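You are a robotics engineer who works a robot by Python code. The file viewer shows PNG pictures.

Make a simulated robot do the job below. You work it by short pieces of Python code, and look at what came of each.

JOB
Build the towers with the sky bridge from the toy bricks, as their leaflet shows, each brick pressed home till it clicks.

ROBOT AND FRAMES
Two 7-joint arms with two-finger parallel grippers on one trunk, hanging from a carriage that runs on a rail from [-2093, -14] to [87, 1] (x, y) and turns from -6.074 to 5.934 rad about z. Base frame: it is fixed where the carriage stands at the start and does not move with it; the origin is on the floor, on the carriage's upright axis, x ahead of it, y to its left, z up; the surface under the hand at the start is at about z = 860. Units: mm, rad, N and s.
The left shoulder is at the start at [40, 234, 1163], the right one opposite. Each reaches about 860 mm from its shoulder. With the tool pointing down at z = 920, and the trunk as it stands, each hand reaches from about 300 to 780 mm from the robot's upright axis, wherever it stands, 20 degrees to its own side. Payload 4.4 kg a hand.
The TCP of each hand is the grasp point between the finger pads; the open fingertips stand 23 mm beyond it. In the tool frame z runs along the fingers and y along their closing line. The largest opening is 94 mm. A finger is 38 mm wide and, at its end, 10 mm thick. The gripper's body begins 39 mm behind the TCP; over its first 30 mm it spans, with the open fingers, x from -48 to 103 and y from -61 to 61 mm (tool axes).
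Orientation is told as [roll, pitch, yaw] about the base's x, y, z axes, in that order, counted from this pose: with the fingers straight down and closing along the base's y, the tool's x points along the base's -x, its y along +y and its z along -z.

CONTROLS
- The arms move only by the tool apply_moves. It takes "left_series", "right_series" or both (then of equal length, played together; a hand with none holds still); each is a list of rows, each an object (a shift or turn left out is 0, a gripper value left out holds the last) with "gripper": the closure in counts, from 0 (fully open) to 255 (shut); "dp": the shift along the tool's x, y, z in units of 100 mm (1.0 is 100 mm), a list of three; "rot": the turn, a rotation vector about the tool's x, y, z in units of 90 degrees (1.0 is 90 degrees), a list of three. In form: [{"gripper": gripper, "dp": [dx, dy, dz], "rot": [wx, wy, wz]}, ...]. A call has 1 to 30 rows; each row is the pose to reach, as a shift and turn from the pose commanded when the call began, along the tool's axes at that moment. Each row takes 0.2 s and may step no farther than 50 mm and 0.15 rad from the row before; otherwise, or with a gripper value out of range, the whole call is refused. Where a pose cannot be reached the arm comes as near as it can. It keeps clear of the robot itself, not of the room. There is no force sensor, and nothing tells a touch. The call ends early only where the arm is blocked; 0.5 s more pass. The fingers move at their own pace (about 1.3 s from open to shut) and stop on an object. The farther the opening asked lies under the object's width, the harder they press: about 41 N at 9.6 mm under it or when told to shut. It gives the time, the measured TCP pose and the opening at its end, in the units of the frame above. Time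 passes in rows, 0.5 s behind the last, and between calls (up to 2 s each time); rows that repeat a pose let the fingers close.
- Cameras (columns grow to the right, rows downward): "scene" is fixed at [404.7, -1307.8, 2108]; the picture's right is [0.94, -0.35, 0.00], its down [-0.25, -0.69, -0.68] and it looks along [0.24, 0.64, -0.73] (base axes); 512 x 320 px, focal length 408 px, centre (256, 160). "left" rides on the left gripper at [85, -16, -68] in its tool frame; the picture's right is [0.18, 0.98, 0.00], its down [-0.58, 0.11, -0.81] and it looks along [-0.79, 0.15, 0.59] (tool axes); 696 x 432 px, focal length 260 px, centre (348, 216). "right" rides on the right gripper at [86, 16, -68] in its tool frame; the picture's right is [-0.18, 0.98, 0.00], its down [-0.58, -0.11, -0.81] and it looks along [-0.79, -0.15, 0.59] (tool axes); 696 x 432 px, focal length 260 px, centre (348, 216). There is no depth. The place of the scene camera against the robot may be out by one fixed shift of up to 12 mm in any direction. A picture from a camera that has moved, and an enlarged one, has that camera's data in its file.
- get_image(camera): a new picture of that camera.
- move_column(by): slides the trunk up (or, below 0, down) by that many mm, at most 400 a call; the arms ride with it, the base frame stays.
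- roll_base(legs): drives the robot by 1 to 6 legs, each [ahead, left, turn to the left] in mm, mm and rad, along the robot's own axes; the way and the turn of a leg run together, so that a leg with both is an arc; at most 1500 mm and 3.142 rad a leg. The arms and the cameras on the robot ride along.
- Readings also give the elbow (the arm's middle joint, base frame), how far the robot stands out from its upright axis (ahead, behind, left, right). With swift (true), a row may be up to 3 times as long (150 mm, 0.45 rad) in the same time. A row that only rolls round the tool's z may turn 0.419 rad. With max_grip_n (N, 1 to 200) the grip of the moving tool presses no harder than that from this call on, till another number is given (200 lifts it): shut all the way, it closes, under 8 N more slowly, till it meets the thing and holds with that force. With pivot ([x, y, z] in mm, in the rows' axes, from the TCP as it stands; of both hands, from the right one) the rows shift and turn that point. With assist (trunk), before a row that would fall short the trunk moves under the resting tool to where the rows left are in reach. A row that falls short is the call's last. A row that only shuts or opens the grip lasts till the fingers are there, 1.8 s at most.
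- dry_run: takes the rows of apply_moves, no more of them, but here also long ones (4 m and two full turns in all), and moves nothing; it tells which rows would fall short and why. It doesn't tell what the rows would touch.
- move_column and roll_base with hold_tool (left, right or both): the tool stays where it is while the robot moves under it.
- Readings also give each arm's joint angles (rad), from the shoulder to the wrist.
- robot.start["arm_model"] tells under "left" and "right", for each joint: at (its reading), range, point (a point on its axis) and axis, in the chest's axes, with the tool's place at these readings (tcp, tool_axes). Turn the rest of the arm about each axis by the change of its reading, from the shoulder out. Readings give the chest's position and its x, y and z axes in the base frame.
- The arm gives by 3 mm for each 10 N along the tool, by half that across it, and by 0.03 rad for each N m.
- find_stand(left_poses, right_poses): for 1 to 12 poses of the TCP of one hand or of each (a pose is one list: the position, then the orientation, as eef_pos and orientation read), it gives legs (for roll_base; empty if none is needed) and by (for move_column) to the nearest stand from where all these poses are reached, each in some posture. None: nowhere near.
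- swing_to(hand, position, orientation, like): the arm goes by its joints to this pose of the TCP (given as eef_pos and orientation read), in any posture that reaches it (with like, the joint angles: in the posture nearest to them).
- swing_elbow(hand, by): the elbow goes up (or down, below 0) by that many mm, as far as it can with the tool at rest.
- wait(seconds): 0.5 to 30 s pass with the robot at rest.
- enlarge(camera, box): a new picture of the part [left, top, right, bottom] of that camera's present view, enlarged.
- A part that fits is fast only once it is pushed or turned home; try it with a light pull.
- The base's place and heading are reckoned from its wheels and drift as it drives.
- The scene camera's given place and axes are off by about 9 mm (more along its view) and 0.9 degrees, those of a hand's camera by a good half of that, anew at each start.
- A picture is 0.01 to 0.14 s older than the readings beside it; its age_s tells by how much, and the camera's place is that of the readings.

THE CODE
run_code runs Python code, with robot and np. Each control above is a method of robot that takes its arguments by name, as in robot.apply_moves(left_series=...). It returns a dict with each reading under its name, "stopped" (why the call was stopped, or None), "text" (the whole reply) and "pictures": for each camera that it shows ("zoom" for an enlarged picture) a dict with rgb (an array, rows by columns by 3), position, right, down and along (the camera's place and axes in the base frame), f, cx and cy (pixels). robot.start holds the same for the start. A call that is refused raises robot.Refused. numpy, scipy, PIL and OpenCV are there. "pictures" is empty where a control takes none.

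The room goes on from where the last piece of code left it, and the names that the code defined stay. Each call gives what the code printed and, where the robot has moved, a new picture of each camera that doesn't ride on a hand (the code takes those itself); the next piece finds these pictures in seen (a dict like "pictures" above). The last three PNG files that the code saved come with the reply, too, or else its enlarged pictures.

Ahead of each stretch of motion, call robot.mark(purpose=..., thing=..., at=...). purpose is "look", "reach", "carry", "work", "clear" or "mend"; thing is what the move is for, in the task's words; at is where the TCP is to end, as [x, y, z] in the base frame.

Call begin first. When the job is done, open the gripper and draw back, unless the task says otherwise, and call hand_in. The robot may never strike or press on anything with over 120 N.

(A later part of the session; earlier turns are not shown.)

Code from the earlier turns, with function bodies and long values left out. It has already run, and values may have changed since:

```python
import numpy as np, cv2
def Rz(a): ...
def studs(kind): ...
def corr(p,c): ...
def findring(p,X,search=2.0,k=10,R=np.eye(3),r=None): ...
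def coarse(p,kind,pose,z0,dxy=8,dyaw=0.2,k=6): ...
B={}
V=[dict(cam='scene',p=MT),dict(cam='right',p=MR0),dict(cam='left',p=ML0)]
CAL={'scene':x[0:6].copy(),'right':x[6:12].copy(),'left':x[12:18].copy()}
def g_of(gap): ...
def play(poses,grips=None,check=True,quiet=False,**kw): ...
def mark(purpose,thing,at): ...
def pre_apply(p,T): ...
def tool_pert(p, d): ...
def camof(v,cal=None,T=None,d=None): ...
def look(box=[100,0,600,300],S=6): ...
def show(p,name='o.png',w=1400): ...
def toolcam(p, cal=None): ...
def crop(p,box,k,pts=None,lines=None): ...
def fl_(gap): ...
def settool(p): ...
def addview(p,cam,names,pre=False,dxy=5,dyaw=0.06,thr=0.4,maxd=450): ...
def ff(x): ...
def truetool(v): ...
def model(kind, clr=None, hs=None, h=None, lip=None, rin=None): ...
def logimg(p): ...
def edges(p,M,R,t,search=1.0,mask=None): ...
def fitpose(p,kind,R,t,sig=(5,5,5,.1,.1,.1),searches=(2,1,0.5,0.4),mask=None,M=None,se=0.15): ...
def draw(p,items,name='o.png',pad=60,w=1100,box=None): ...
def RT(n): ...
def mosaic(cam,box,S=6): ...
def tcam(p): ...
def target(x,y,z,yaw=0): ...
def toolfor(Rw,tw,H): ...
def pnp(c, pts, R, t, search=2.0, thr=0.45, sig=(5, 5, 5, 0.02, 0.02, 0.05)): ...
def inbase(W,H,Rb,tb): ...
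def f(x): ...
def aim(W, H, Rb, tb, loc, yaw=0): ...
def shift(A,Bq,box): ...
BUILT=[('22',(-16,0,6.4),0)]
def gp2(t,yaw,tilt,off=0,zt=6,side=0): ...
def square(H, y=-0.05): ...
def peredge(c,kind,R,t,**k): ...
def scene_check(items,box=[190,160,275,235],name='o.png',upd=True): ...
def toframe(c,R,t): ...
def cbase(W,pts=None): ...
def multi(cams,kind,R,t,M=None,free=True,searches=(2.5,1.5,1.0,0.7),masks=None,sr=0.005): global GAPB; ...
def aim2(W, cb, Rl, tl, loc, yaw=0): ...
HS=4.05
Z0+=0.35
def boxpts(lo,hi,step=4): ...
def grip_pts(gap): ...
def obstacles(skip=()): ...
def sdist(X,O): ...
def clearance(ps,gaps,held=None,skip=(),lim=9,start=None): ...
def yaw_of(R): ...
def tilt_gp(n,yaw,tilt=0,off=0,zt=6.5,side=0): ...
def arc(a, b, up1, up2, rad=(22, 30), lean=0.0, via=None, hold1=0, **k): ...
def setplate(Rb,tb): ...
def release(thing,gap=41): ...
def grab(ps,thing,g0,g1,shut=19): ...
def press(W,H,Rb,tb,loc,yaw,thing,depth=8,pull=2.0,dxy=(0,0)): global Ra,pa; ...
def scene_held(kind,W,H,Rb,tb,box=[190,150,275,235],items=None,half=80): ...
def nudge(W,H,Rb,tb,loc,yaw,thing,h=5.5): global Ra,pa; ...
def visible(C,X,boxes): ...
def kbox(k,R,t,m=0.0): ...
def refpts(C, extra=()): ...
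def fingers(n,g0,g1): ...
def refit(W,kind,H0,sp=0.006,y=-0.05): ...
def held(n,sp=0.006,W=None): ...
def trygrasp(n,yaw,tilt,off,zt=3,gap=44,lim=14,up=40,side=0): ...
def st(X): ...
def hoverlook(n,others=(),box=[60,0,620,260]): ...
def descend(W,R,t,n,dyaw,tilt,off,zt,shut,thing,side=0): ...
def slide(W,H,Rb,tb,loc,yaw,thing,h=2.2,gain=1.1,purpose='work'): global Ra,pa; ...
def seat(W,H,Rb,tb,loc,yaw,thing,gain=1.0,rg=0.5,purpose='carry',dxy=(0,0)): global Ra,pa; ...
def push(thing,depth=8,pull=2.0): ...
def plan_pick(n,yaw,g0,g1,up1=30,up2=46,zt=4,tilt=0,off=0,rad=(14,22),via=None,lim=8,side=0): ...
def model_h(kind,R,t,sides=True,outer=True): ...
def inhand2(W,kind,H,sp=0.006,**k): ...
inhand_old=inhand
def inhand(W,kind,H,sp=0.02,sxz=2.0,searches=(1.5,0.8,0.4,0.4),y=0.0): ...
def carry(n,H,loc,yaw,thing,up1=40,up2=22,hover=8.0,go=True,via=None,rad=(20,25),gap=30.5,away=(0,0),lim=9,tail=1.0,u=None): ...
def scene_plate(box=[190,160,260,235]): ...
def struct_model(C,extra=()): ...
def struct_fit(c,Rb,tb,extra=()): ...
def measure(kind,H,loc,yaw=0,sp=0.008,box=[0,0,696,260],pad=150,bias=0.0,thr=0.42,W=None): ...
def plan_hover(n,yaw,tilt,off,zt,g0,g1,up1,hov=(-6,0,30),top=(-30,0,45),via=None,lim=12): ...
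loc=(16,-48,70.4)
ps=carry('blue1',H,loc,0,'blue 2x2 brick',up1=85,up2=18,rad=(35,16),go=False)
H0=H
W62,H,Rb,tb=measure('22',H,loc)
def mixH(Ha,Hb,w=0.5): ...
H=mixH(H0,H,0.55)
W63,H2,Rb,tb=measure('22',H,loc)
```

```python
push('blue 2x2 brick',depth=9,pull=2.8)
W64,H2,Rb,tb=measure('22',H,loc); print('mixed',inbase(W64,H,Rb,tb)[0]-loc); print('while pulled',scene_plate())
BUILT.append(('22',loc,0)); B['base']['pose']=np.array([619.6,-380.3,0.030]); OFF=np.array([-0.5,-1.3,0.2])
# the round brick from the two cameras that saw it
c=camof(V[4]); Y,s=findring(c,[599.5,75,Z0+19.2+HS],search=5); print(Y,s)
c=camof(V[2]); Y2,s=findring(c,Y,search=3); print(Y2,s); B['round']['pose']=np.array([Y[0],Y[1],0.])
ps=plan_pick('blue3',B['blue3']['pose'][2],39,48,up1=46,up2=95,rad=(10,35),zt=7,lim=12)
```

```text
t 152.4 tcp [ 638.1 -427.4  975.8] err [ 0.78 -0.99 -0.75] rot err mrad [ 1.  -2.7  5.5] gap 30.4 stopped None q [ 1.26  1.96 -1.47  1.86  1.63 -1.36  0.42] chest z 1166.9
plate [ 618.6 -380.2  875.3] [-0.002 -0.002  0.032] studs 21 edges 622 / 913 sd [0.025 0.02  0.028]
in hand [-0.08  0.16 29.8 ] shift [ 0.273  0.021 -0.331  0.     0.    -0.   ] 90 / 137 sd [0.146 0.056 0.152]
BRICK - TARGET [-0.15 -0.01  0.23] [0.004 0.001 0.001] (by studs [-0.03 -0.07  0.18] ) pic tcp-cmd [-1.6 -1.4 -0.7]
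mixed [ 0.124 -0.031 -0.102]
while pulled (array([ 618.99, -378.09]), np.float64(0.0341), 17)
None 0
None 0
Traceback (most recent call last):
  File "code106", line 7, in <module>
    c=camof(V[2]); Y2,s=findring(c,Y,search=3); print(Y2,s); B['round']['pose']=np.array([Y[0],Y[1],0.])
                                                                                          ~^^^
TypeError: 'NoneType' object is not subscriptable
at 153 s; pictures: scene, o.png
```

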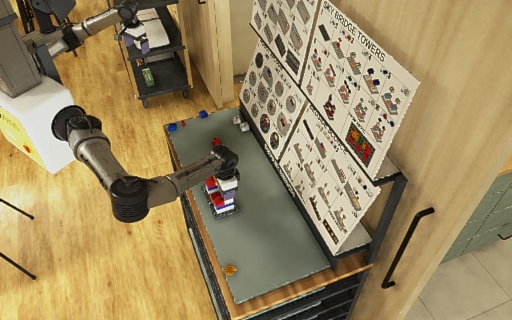

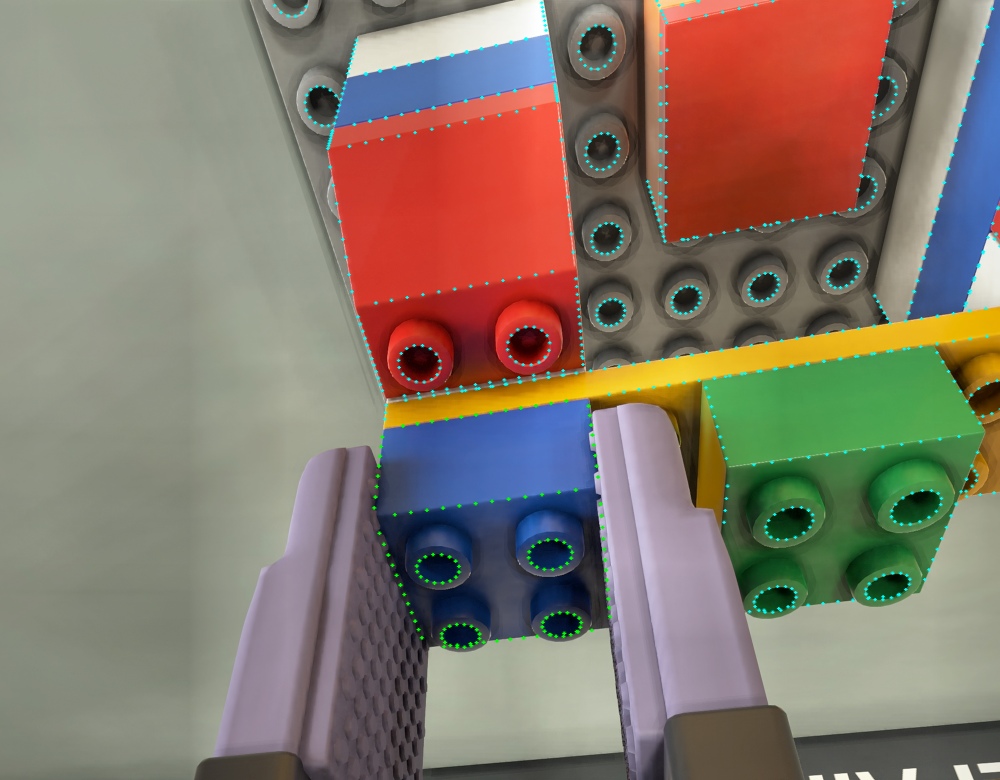

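```python
c=camof(V[4]); Y,s=findring(c,[596.5,71,Z0+19.2+HS],search=5); print(Y,s)
c=camof(V[2]); Y2,s=findring(c,[596.5,71,Z0+19.2+HS],search=5); print(Y2,s); B['round']['pose']=np.array([Y2[0],Y2[1],0.])
ps=plan_pick('blue3',B['blue3']['pose'][2],39,48,up1=46,up2=95,rad=(10,35),zt=7,lim=12,via=[620,-200,1020])
```

```text
[596.008  71.429 896.332] 0.4722830653190613
[595.927  71.349 896.332] 0.7508010864257812
rows 17 clearances {('finger', 'built10'): (12.0, 0.3), ('finger', 'built10 studs'): (7.9, 0.3), ('finger', 'built11'): (2.8, 0.3), ('finger', 'built11 studs'): (5.7, 0.3), ('finger', 'built12'): (3.8, 0.3), ('finger', 'built12 studs'): (6.7, 0.3), ('finger', 'blue3'): (8.4, 17), ('finger', 'blue3 studs'): (11.3, 17), ('finger', 'mat'): (7.0, 17)}
every row is in reach
at 153 s; pictures: scene
```

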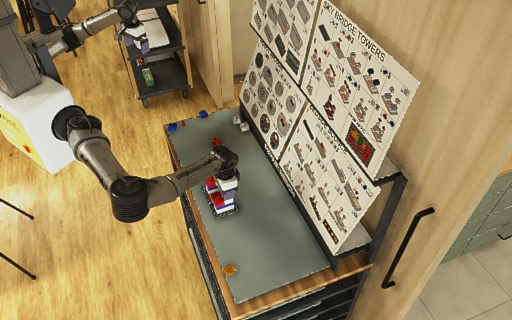

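```python
release('blue 2x2 brick',39)
grab(ps,'blue 2x2 brick',39,48)
W65,H=held('blue3'); H0=H
cs=scene_check(BUILT[10:],box=[190,150,275,235])
loc=(16,48,70.4)
ps=carry('blue3',H,loc,0,'blue 2x2 brick',up1=70,up2=18,rad=(35,16),go=False)
```

```text
t 158.1 tcp [546.   69.1 902.8] err [-1.51 -1.35 -0.08] rot err mrad [-4.9 -0.9  5.3] gap 30.3 stopped None q [ 1.17  0.81 -1.4   2.09  1.27 -1.6   2.28] chest z 1166.9
expected [ 0.   -0.05 30.  ] in hand [-3.92  0.09 29.31] 94 / 139 [-0.67  -0.05   0.575 -0.001 -0.002 -0.   ]
studs only [-4.22  0.21 29.33] 4 0.016
plate [ 619.317 -380.288  873.082] 0.0335 18 0.058
p82 (16, 0, 64.0) [[0.19, 0.17], [0.13, 0.11], [0.34, 0.14], [0.3, 0.02]]
22 (16, 0, 70.4) [[0.21, 0.14], [0.0, 0.09], [0.17, 0.12], [0.25, 0.08]]
22 (16, -48, 70.4) [[0.1, -0.09], [0.18, 0.05], [0.07, -0.03], [0.24, -0.09]]
tool [ 629.59  -332.071  972.767] [ 0.002 -0.007  0.032]
rows 17 clearances {('brick', 'mat'): (5.1, 0.3), ('brick', 'built10 studs'): (3.9, 17), ('finger', 'built11'): (7.0, 17), ('brick', 'built10'): (8.0, 17)}
at 158 s; pictures: scene, o2.png, o.png
```

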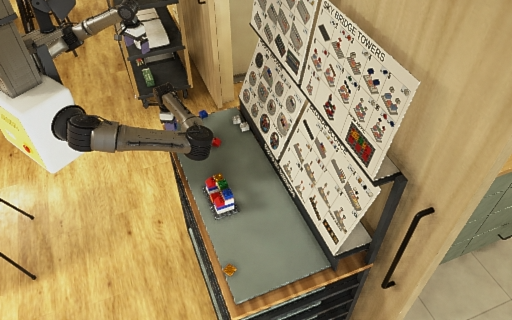

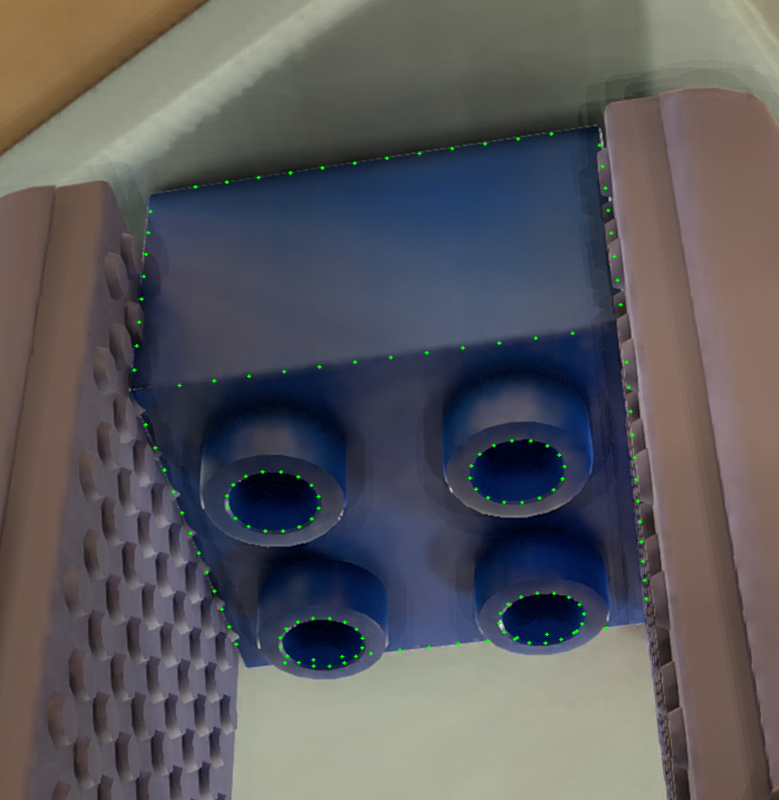

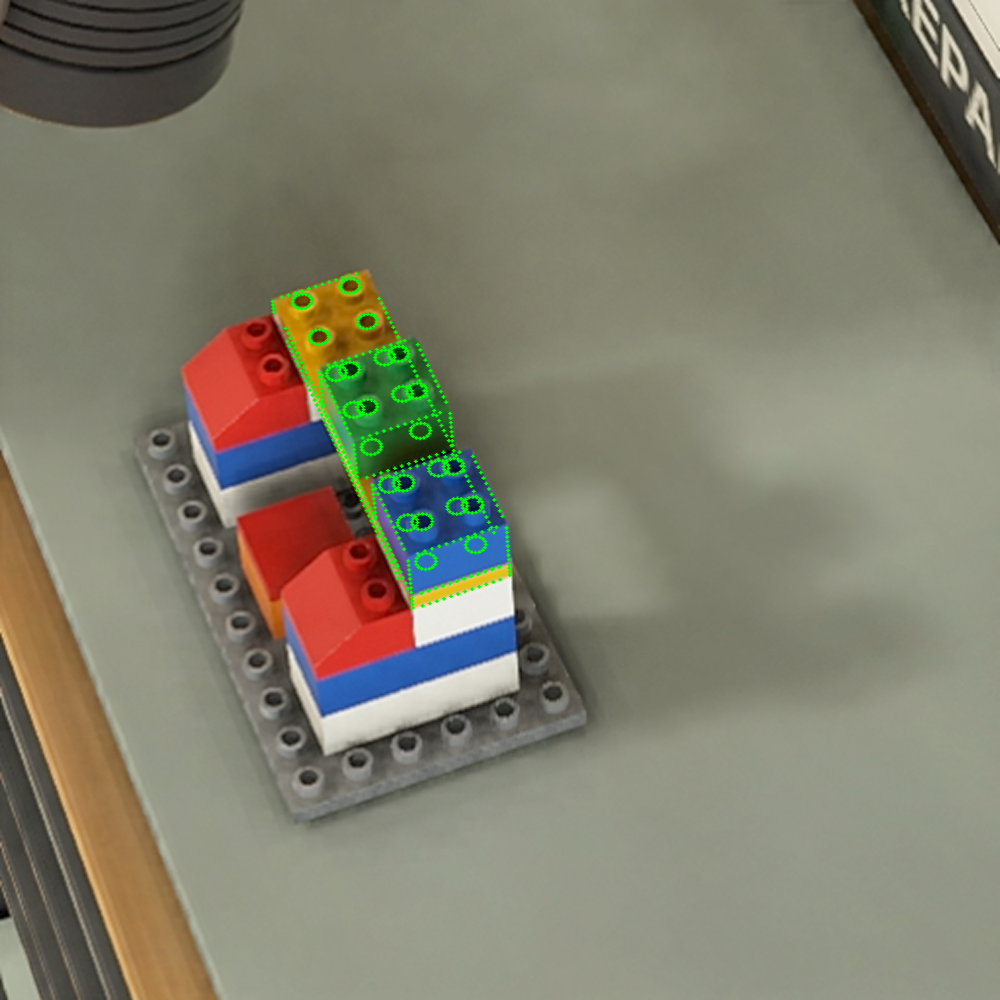

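```python
H0=(H[0],np.array([-3.65,0.12,29.0])); H=H0
carry('blue3',H,loc,0,'blue 2x2 brick',up1=70,up2=18,rad=(35,16))
W66,H,Rb,tb=measure('22',H,loc)
def studs_only(W,kind,H):
    k=np.abs(H[0][1]).argmax(); sig=[3,3,3,.003,.003,.003]; sig[k]=0.2
    R1,t1,i=pnp(tcam(W),studs(kind),*H,search=1.2,thr=0.35,sig=sig); print('studs only',t1.round(2),i['n'],i['med'],'old edge fit',inhand_old(W,kind,H,sp=0.006,y=0.05)[0][1].round(2))
studs_only(W66,'22',H)
out,d=scene_held('22',W66,H,Rb,tb,half=60)
```

```text
tool [ 629.865 -332.089  972.457] [ 0.002 -0.007  0.032]
rows 17 clearances {('brick', 'mat'): (5.4, 0.3), ('brick', 'built10 studs'): (3.9, 17), ('finger', 'built11'): (7.0, 17), ('brick', 'built10'): (8.0, 17)}
t 161.9 tcp [ 630.6 -333.1  980.5] err [ 0.23 -2.31  0.24] rot err mrad [ 0.8 -3.3  3.7] gap 30.3 stopped None q [ 1.21  1.86 -1.38  2.05  1.59 -1.38  0.71] chest z 1170.7
plate [ 620.9 -380.6  873.9] [0.002 0.002 0.035] studs 25 edges 801 / 1211 sd [0.021 0.022 0.028]
in hand [-3.29  0.18 28.65] shift [ 0.363  0.055 -0.352  0.002 -0.003 -0.001] 89 / 137 sd [0.161 0.056 0.152]
BRICK - TARGET [-0.57  0.07  7.98] [-0.002 -0.007  0.004] (by studs [-0.36 -0.01  7.82] ) pic tcp-cmd [ 1.  -1.7  0.7]
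studs only [-4.09  0.19 29.18] 4 0.051 old edge fit [-3.26  0.09 28.61]
scene plate [ 619.33 -380.33  873.08] 17 0.051
farther along the hand camera ray by []
at 162 s; pictures: scene, o.png, o2.png
```

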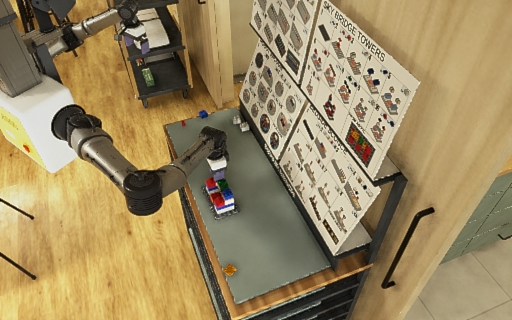

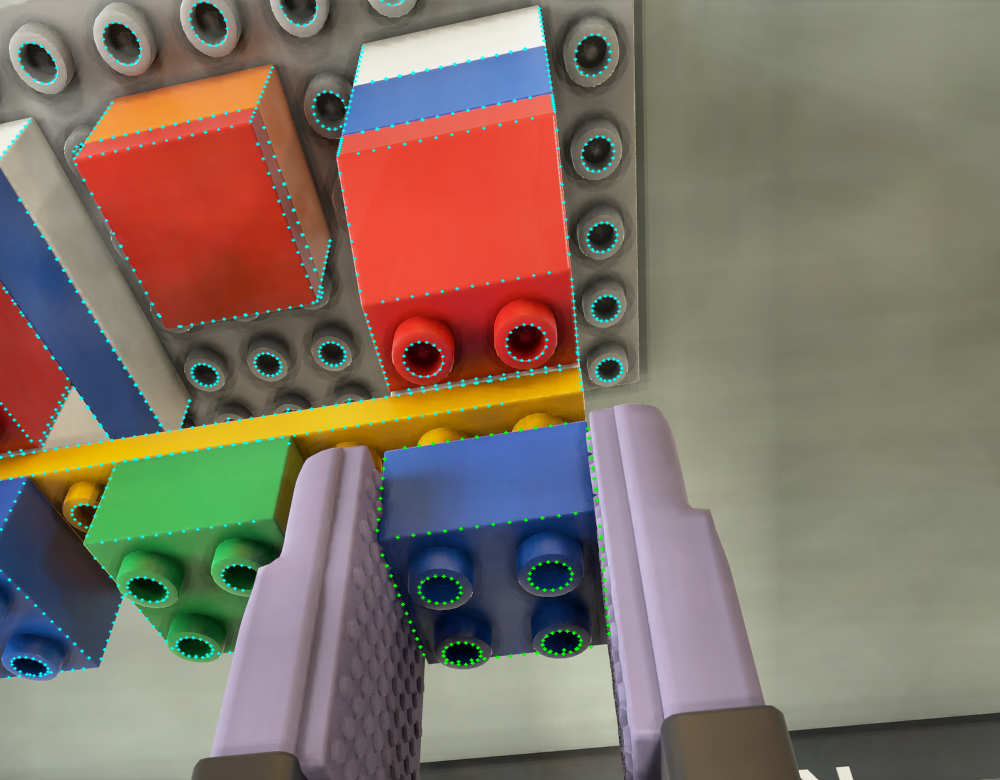

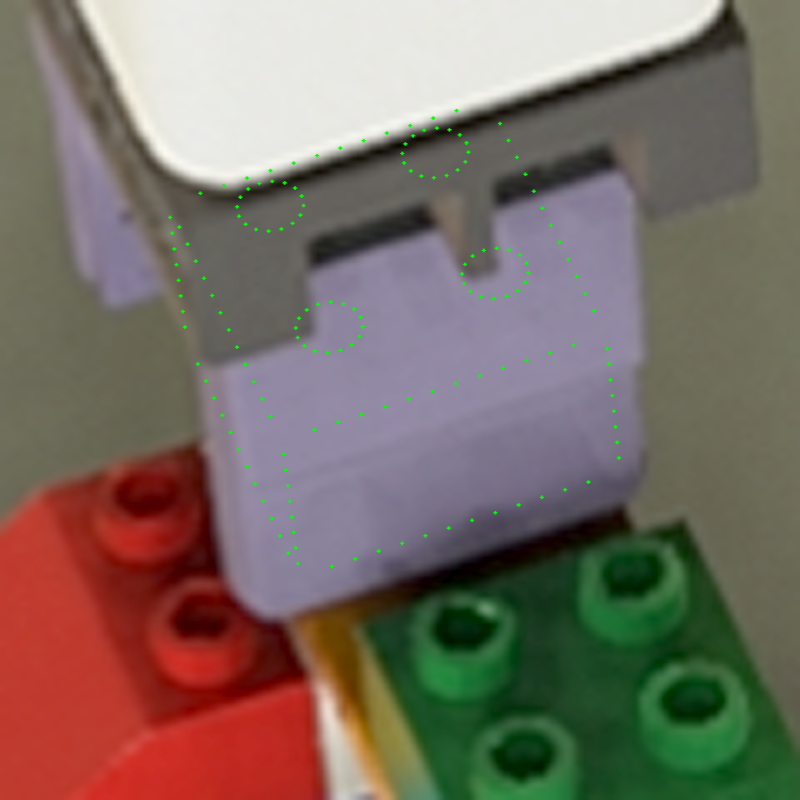

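```python
H=mixH(H0,H,0.3)
seat(W66,H,Rb,tb,loc,0,'blue 2x2 brick',gain=0.85,dxy=(0,-0.1))
W67,H2,Rb,tb=measure('22',H,loc); print('mixed',inbase(W67,H,Rb,tb)[0]-loc)
```

```text
correction [ 0.48 -0.13 -7.87]
t 162.9 tcp [ 631.4 -331.6  975.6] err [ 0.55 -0.69  1.01] rot err mrad [-0.  -7.1  5.7] gap 30.3 stopped None q [ 1.2   1.85 -1.39  2.04  1.58 -1.36  0.71] chest z 1170.8
plate [ 620.  -380.6  873.2] [0.002 0.002 0.036] studs 25 edges 806 / 1215 sd [0.02  0.022 0.027]
in hand [-3.3   0.17 28.66] shift [ 0.094  0.014 -0.09  -0.     0.     0.   ] 89 / 137 sd [0.158 0.056 0.152]
BRICK - TARGET [-0.19  0.03  3.62] [-0.002 -0.008  0.003] (by studs [ 0.   -0.    3.46] ) pic tcp-cmd [-0.2 -1.7  1.4]
mixed [-0.094  0.021  3.533]
at 163 s; pictures: scene, o.png
```

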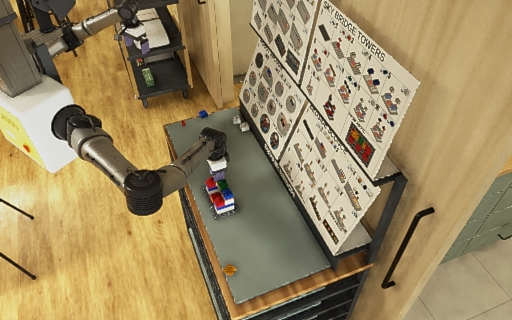

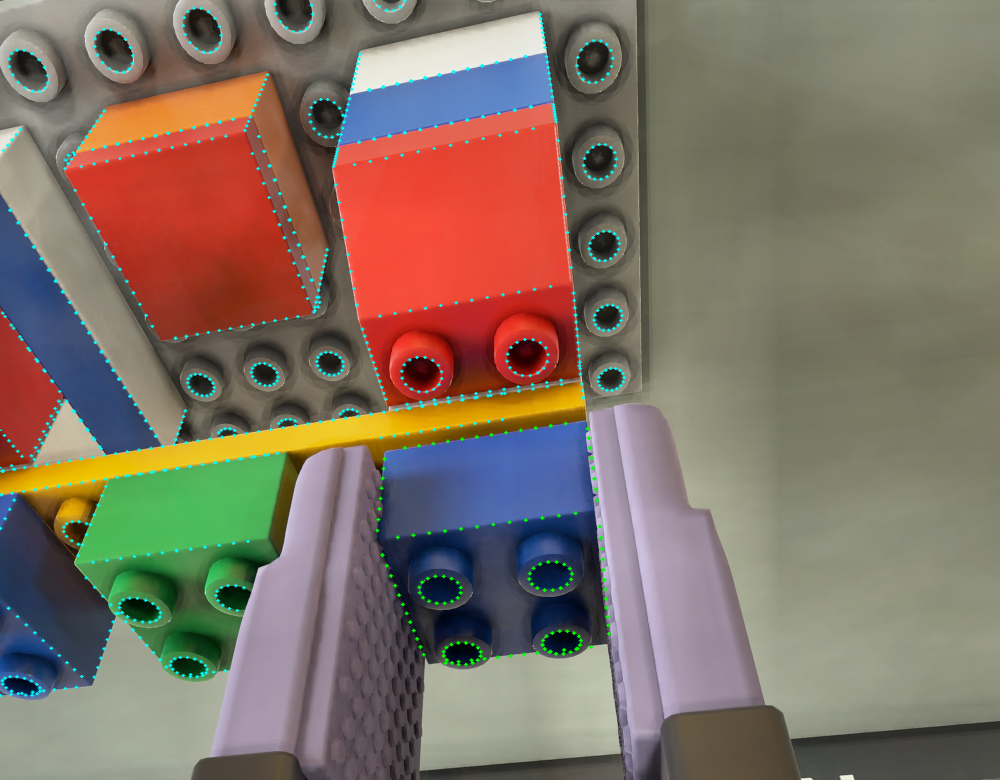

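```python
push('blue 2x2 brick',depth=9,pull=2.8)
W68,H2,Rb,tb=measure('22',H,loc); print('while pulled',scene_plate())
BUILT.append(('22',loc,0)); B['base']['pose']=np.array([619.6,-380.3,0.034])
ps,pg=plan_hover('white4',B['white4']['pose'][2],9,4,3,39,42,up1=36,hov=(-4,0,30),top=(-25,-20,55))
```

```text
t 164.5 tcp [ 632.1 -331.7  975.1] err [ 1.25 -0.79 -0.09] rot err mrad [ 1.9 -6.   6.7] gap 30.3 stopped None q [ 1.19  1.86 -1.38  2.04  1.58 -1.36  0.71] chest z 1170.5
plate [ 619.7 -380.1  875.5] [ 0.006 -0.003  0.039] studs 26 edges 804 / 1211 sd [0.021 0.022 0.027]
in hand [-3.36  0.17 28.68] shift [ 0.041  0.01  -0.07   0.    -0.     0.   ] 92 / 137 sd [0.156 0.055 0.149]
BRICK - TARGET [-0.11  0.01  0.1 ] [-0.004 -0.003  0.001] (by studs [ 0.1  -0.04 -0.05] ) pic tcp-cmd [-0.9 -1.5 -0.2]
while pulled (array([ 619.81, -378.74]), np.float64(0.0364), 18)
rows 13 clearances {('finger', 'built10'): (10.5, 0.3), ('finger', 'built10 studs'): (6.4, 0.3), ('finger', 'built11'): (2.6, 0.7), ('finger', 'built11 studs'): (5.5, 1), ('finger', 'built13'): (3.6, 0.7), ('finger', 'built13 studs'): (5.7, 1.3)}
every row is in reach
at 164 s; pictures: scene, o.png
```

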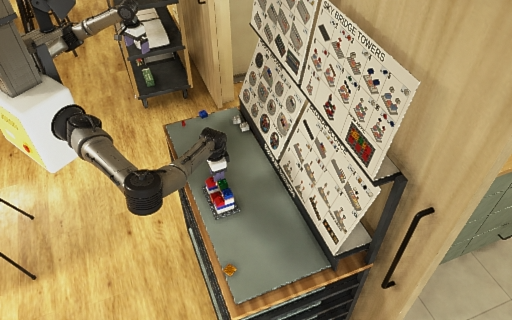

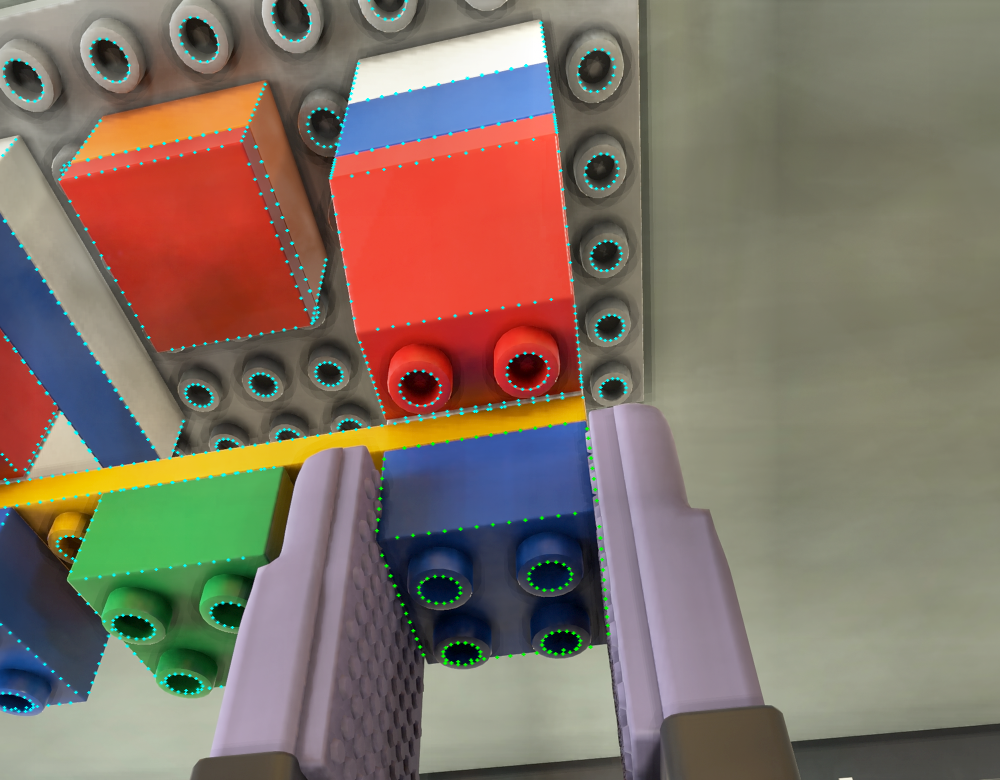

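```python
release('blue 2x2 brick',39)
mark('reach','white 2x2 brick',pg)
play(ps,[g_of(g) for g in fingers(len(ps),39,43)])
W69,R,t=hoverlook('white4',box=[0,0,696,300])
c=corr(W69,CAL['right']); pose,s=coarse(c,'22',B['white3']['pose'],Z0,dxy=6,dyaw=0.04); R3,t3,i=fitpose(c,'22',Rz(pose[2]),np.array([pose[0],pose[1],Z0]),sig=(4,4,3,.004,.004,.05),searches=(1.5,1,0.5,0.4)); print('white3',t3,i['inl'],i['n'],B['white3']['pose'])
cs=scene_check(BUILT[11:],box=[190,145,275,235],name='o2.png')
```

```text
t 168.4 tcp [809.8  13.2 932.3] err [-0.7  -0.34  0.73] rot err mrad [ 0.6 -3.   4.7] gap 43.3 stopped None q [ 1.29  0.82 -1.32  1.36  1.23 -1.52  1.21] chest z 1168.6
white4 seen [822.8   9.2 873.9] [-0.001  0.001 -0.139] 94 / 117 map [821.522  11.18   -0.141] pic tcp-cmd [-1.1 -1.   1.2]
white3 [834.62  -42.061 871.729] 23 60 [838.958 -45.448  -0.07 ]
plate [ 619.443 -380.087  873.082] 0.0361 18 0.061
22 (16, 0, 70.4) [[0.1, -0.01], [0.03, 0.01], [0.24, 0.08], [0.1, 0.3]]
22 (16, -48, 70.4) [[0.24, 0.04], [0.22, 0.09], [0.2, -0.06], [0.22, -0.01]]
22 (16, 48, 70.4) [[0.1, 0.04], [0.09, 0.19], [0.08, 0.16], [0.24, 0.23]]
at 168 s; pictures: scene, o.png, o2.png
```

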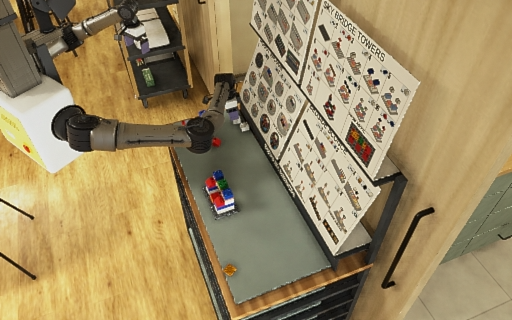

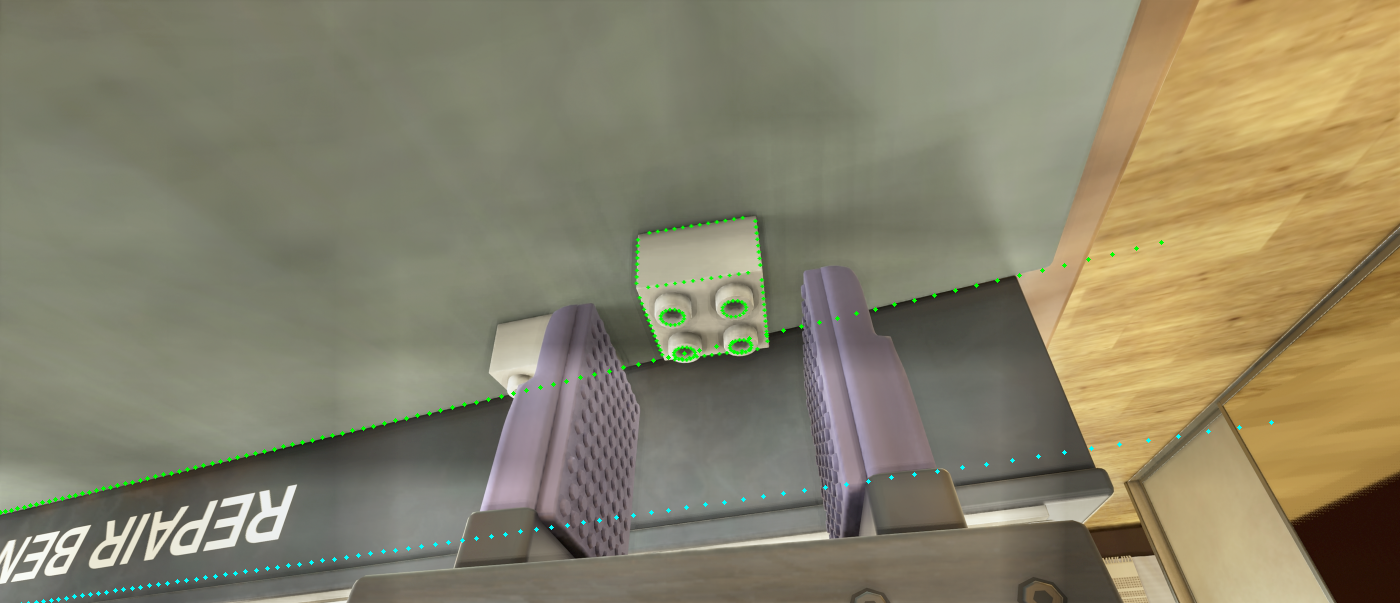

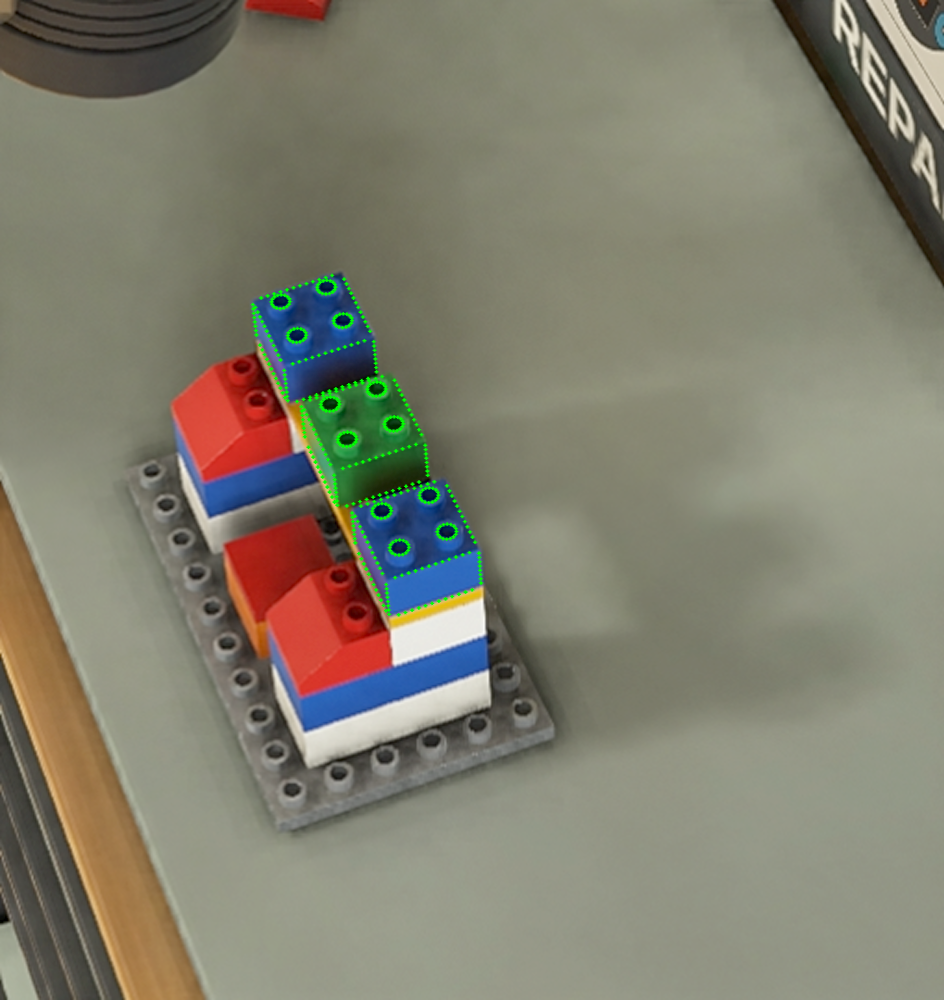

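```python
descend(W69,R,t,'white4',0,9,4,3,19,'white 2x2 brick')
W70,H=held('white4'); H0=H
loc=(16,-48,89.6)
ps=carry('white4',H,loc,0,'white 2x2 brick',up1=70,up2=18,rad=(35,16),away=(-26,-4),via=[700,-370,1015],go=False)
```

```text
step [  5.9  -2.3 -30.2]
t 170.0 tcp [817.    8.4 900.5] err [ 0.62 -2.81 -0.89] rot err mrad [ 2.2 -3.   1.6] gap 30.4 stopped None q [ 1.24  0.81 -1.32  1.32  1.2  -1.46  1.19] chest z 1168.5
expected [-0.89 -0.05 29.  ] in hand [-2.57  0.1  29.87] 64 / 112 [-0.003 -0.004  0.006  0.     0.     0.   ]
no studs
tool [ 629.998 -427.898  991.793] [ 0.002 -0.156  0.035]
rows 18 clearances {('finger', 'mat'): (7.4, 0.3), ('brick', 'mat'): (3.9, 0.3), ('brick', 'built12 studs'): (4.0, 18), ('brick', 'built12'): (8.0, 18)}
at 170 s; pictures: scene, o2.png
```

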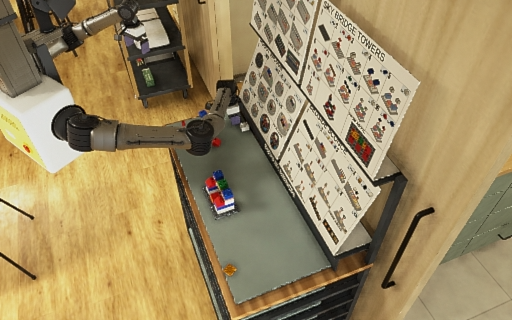

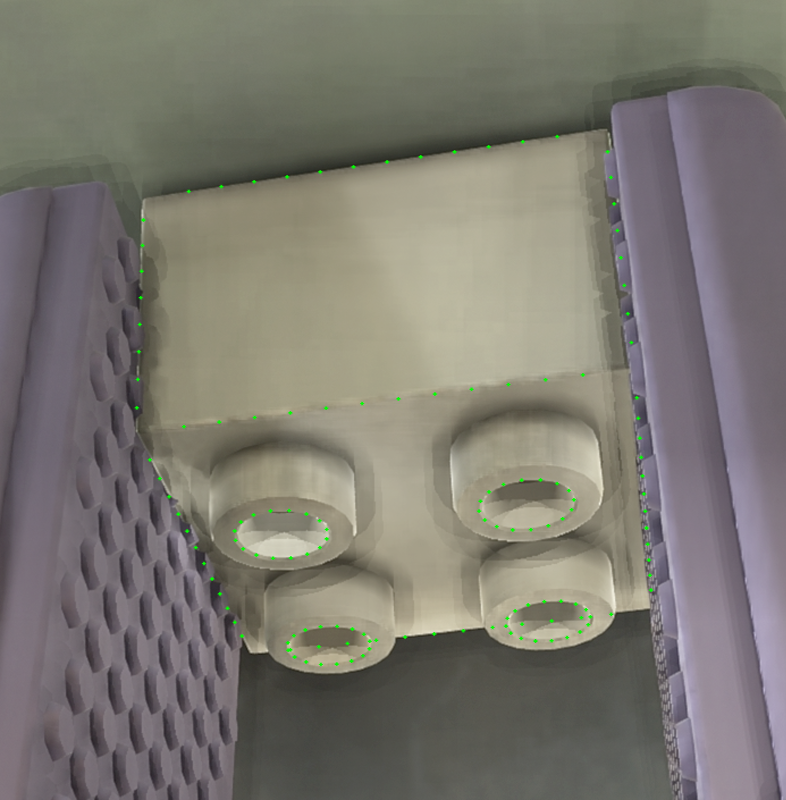

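```python
carry('white4',H,loc,0,'white 2x2 brick',up1=70,up2=18,rad=(35,16),away=(-26,-4),via=[700,-370,1015])
W71,H,Rb,tb=measure('22',H,loc)
try: studs_only(W71,'22',H)
except Exception as e: print('no studs')
out,d=scene_held('22',W71,H,Rb,tb,half=60)
```

```text
tool [ 629.998 -427.898  991.793] [ 0.002 -0.156  0.035]
rows 18 clearances {('finger', 'mat'): (7.4, 0.3), ('brick', 'mat'): (3.9, 0.3), ('brick', 'built12 studs'): (4.0, 18), ('brick', 'built12'): (8.0, 18)}
t 173.8 tcp [ 631.5 -428.7  999.7] err [ 1.   -2.1   0.11] rot err mrad [-1.3 -3.  -1.8] gap 30.3 stopped None q [ 1.25  2.05 -1.44  1.96  1.58 -1.24  0.45] chest z 1169.4
plate [ 618.9 -380.4  871.7] [-0.001  0.002  0.038] studs 19 edges 661 / 941 sd [0.034 0.023 0.034]
in hand [-2.37  0.12 29.69] shift [ 0.199  0.024 -0.181  0.     0.    -0.001] 87 / 137 sd [0.181 0.058 0.125]
BRICK - TARGET [-0.12  0.57  8.59] [-0.002 -0.003 -0.003] (by studs [0.15 0.58 8.43] ) pic tcp-cmd [-0.7 -0.8 -0.7]
studs only [-3.93  0.1  30.83] 3 0.009 old edge fit [-2.32  0.09 29.64]
scene plate [ 619.47 -380.1   873.08] 16 0.081
farther along the hand camera ray by []
at 174 s; pictures: scene, o.png, o2.png
```

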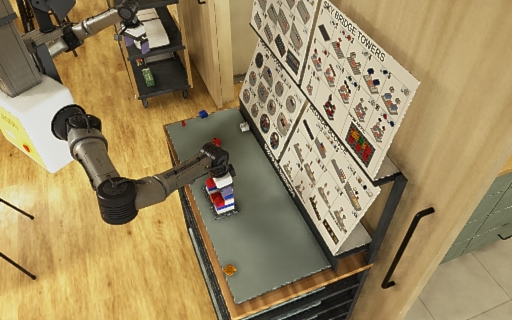

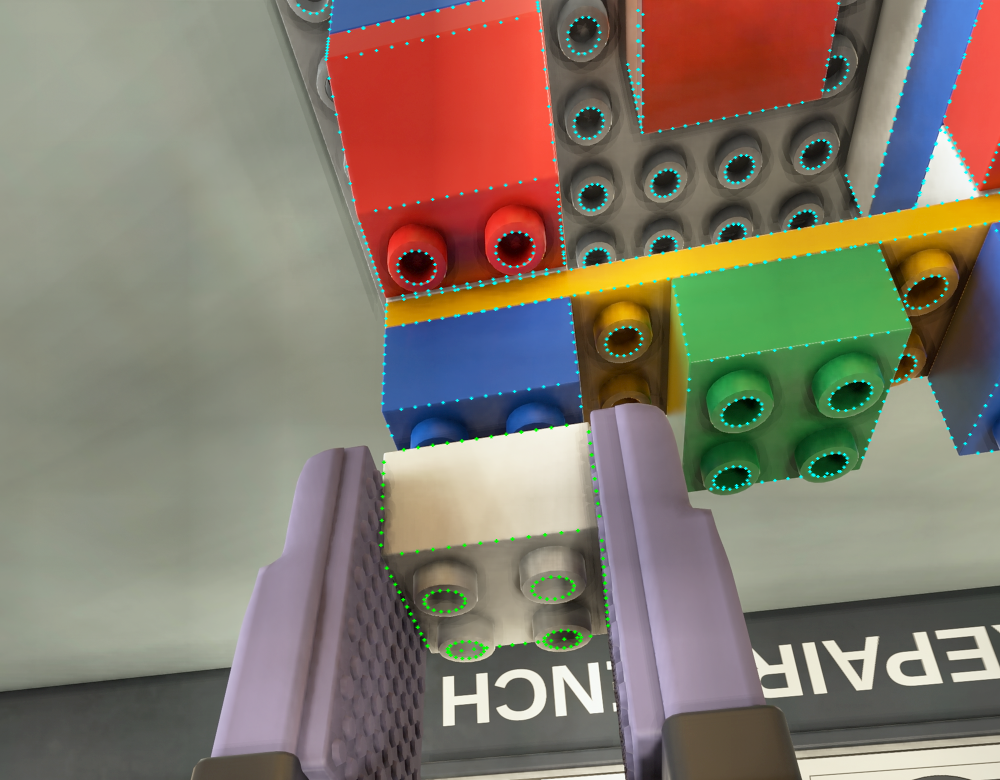

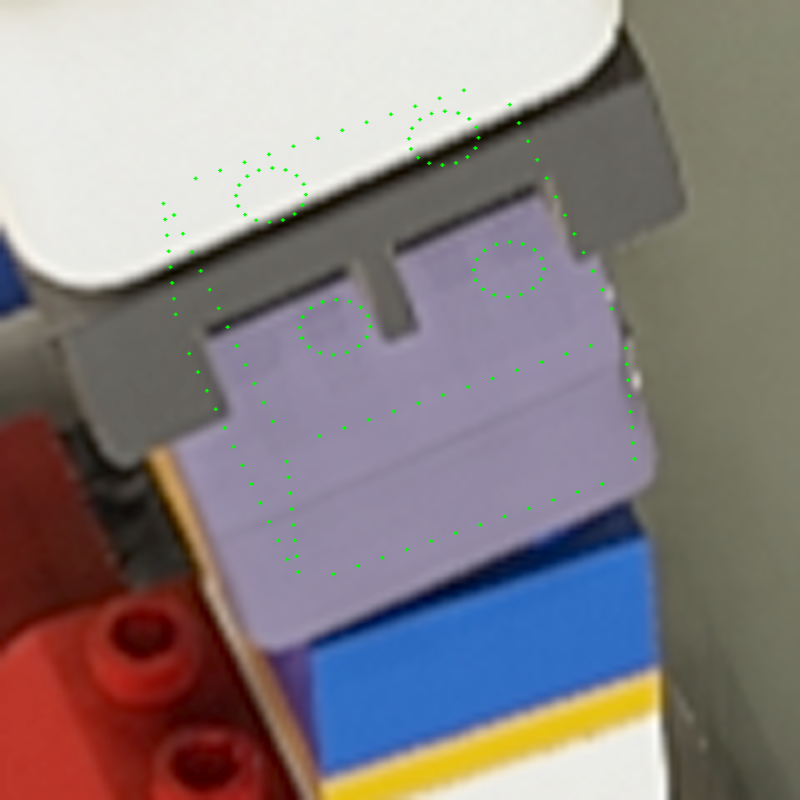

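```python
H=(H[0],np.array([-2.87,0.08,30.08])); print(inbase(W71,H,Rb,tb)[0]-loc)
seat(W71,H,Rb,tb,loc,0,'white 2x2 brick',gain=0.9,dxy=(-0.1,0))
W72,H2,Rb,tb=measure('22',H,loc); print('mixed',inbase(W72,H,Rb,tb)[0]-loc)
```

```text
[0.437 0.521 8.288]
correction [-0.43 -0.54 -8.27]
t 174.8 tcp [ 632.1 -427.1  995.6] err [2.03 0.03 2.08] rot err mrad [-2.3 -6.7 -2.2] gap 30.3 stopped None q [ 1.25  2.05 -1.45  1.96  1.57 -1.22  0.45] chest z 1169.5
plate [ 619.6 -381.1  873. ] [-0.001  0.001  0.038] studs 23 edges 681 / 986 sd [0.032 0.021 0.031]
in hand [-2.36  0.13 29.64] shift [ 0.512  0.053 -0.441  0.    -0.002 -0.   ] 83 / 136 sd [0.184 0.057 0.123]
BRICK - TARGET [-0.25  0.04  3.65] [-0.001 -0.007 -0.001] (by studs [0.02 0.06 3.5 ] ) pic tcp-cmd [ 0.2 -1.6  1.7]
mixed [ 0.331 -0.017  3.293]
at 175 s; pictures: scene, o.png
```

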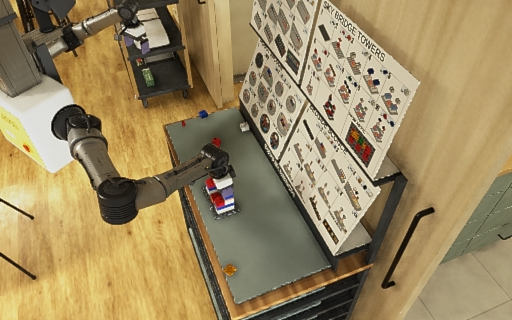

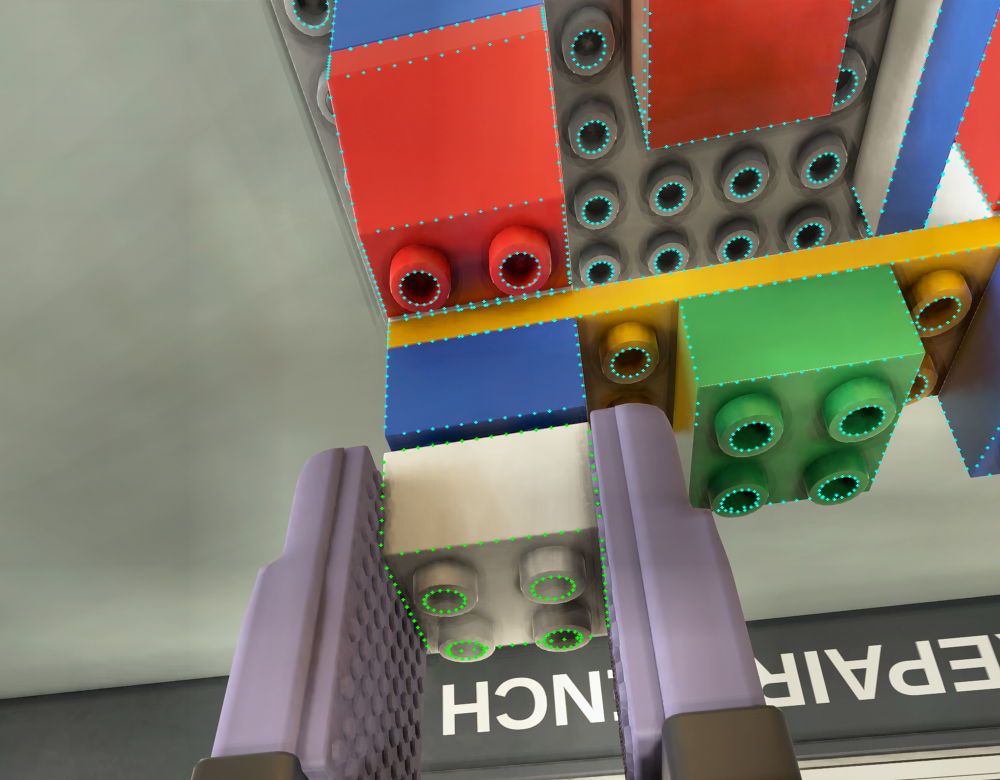

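```python
push('white 2x2 brick',depth=9,pull=2.8)
W73,H2,Rb,tb=measure('22',H,loc); print('while pulled',scene_plate())
BUILT.append(('22',loc,0)); B['base']['pose']=np.array([619.4,-380.3,0.037])
ps,pg=plan_hover('white3',B['white3']['pose'][2],15,7,2.5,40,43,up1=36,hov=(-5,0,30),top=(-25,-20,60))
```

```text
t 176.5 tcp [ 629.8 -429.5  994.4] err [-0.27 -2.37  0.28] rot err mrad [-7.2 -6.8 -4. ] gap 30.3 stopped None q [ 1.24  2.05 -1.44  1.96  1.57 -1.22  0.45] chest z 1169.2
plate [ 618.9 -382.   874. ] [-0.015  0.001  0.034] studs 23 edges 677 / 998 sd [0.031 0.02  0.03 ]
in hand [-2.42  0.12 29.67] shift [ 0.448  0.039 -0.405  0.    -0.001 -0.   ] 82 / 137 sd [0.18  0.056 0.123]
BRICK - TARGET [-0.15  0.03  0.33] [ 0.009 -0.004  0.001] (by studs [0.12 0.05 0.18] ) pic tcp-cmd [-0.7 -1.2 -0.6]
while pulled (array([ 618.68, -380.21]), np.float64(0.0361), 14)
rows 14 clearances {('finger', 'built11'): (9.3, 0.3), ('finger', 'built11 studs'): (7.8, 0.3), ('finger', 'built12'): (9.7, 0.3), ('finger', 'built12 studs'): (8.7, 0.3), ('finger', 'built14'): (4.0, 0.7), ('finger', 'built14 studs'): (5.4, 1.3), ('finger', 'strip'): (11.9, 14)}
every row is in reach
at 176 s; pictures: scene, o.png
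```

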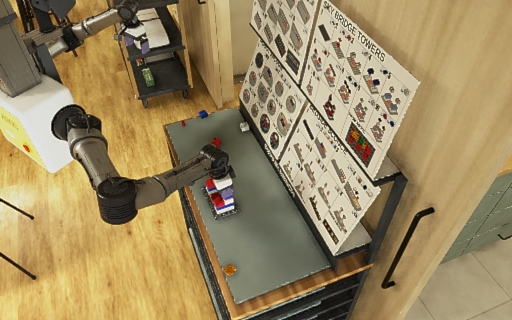

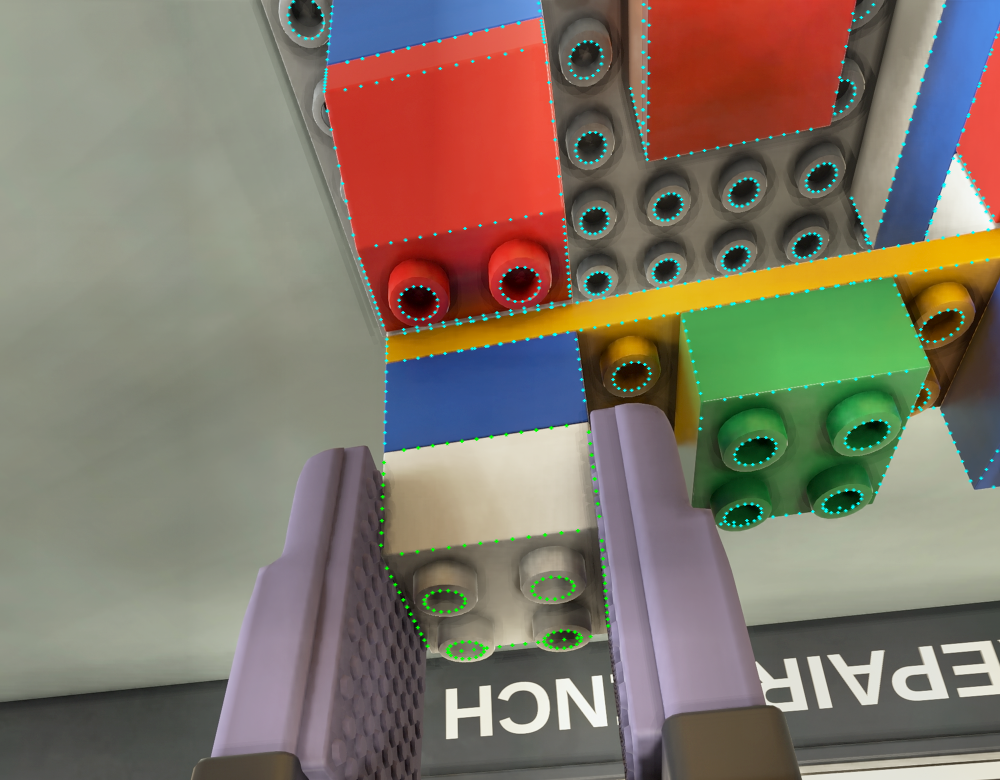

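```python
release('white 2x2 brick',40)
mark('reach','white 2x2 brick',pg)
play(ps,[g_of(g) for g in fingers(len(ps),40,43)])
W74,R,t=hoverlook('white3',box=[0,0,696,300])
cs=scene_check(BUILT[13:],box=[190,145,275,235],name='o2.png')
```

```text
t 180.6 tcp [822.2 -43.9 932. ] err [ 0.66 -0.66 -0.52] rot err mrad [-3.3 -5.  -0.9] gap 42.2 stopped None q [ 1.23  0.96 -1.27  1.47  1.14 -1.45  1.12] chest z 1167.4
white3 seen [839.3 -46.5 872.4] [-0.001  0.001 -0.07 ] 94 / 119 map [838.958 -45.448  -0.07 ] pic tcp-cmd [-1.3 -1.4 -0.5]
plate [ 618.458 -381.068  873.082] 0.0377 17 0.032
22 (16, 48, 70.4) [[0.31, 0.11], [0.1, -0.01], [0.24, 0.08], [0.35, 0.1]]
22 (16, -48, 89.6) [[0.17, 0.34], [0.21, 0.28], [0.22, 0.29], [0.17, 0.4]]
at 181 s; pictures: scene, o.png, o2.png
```

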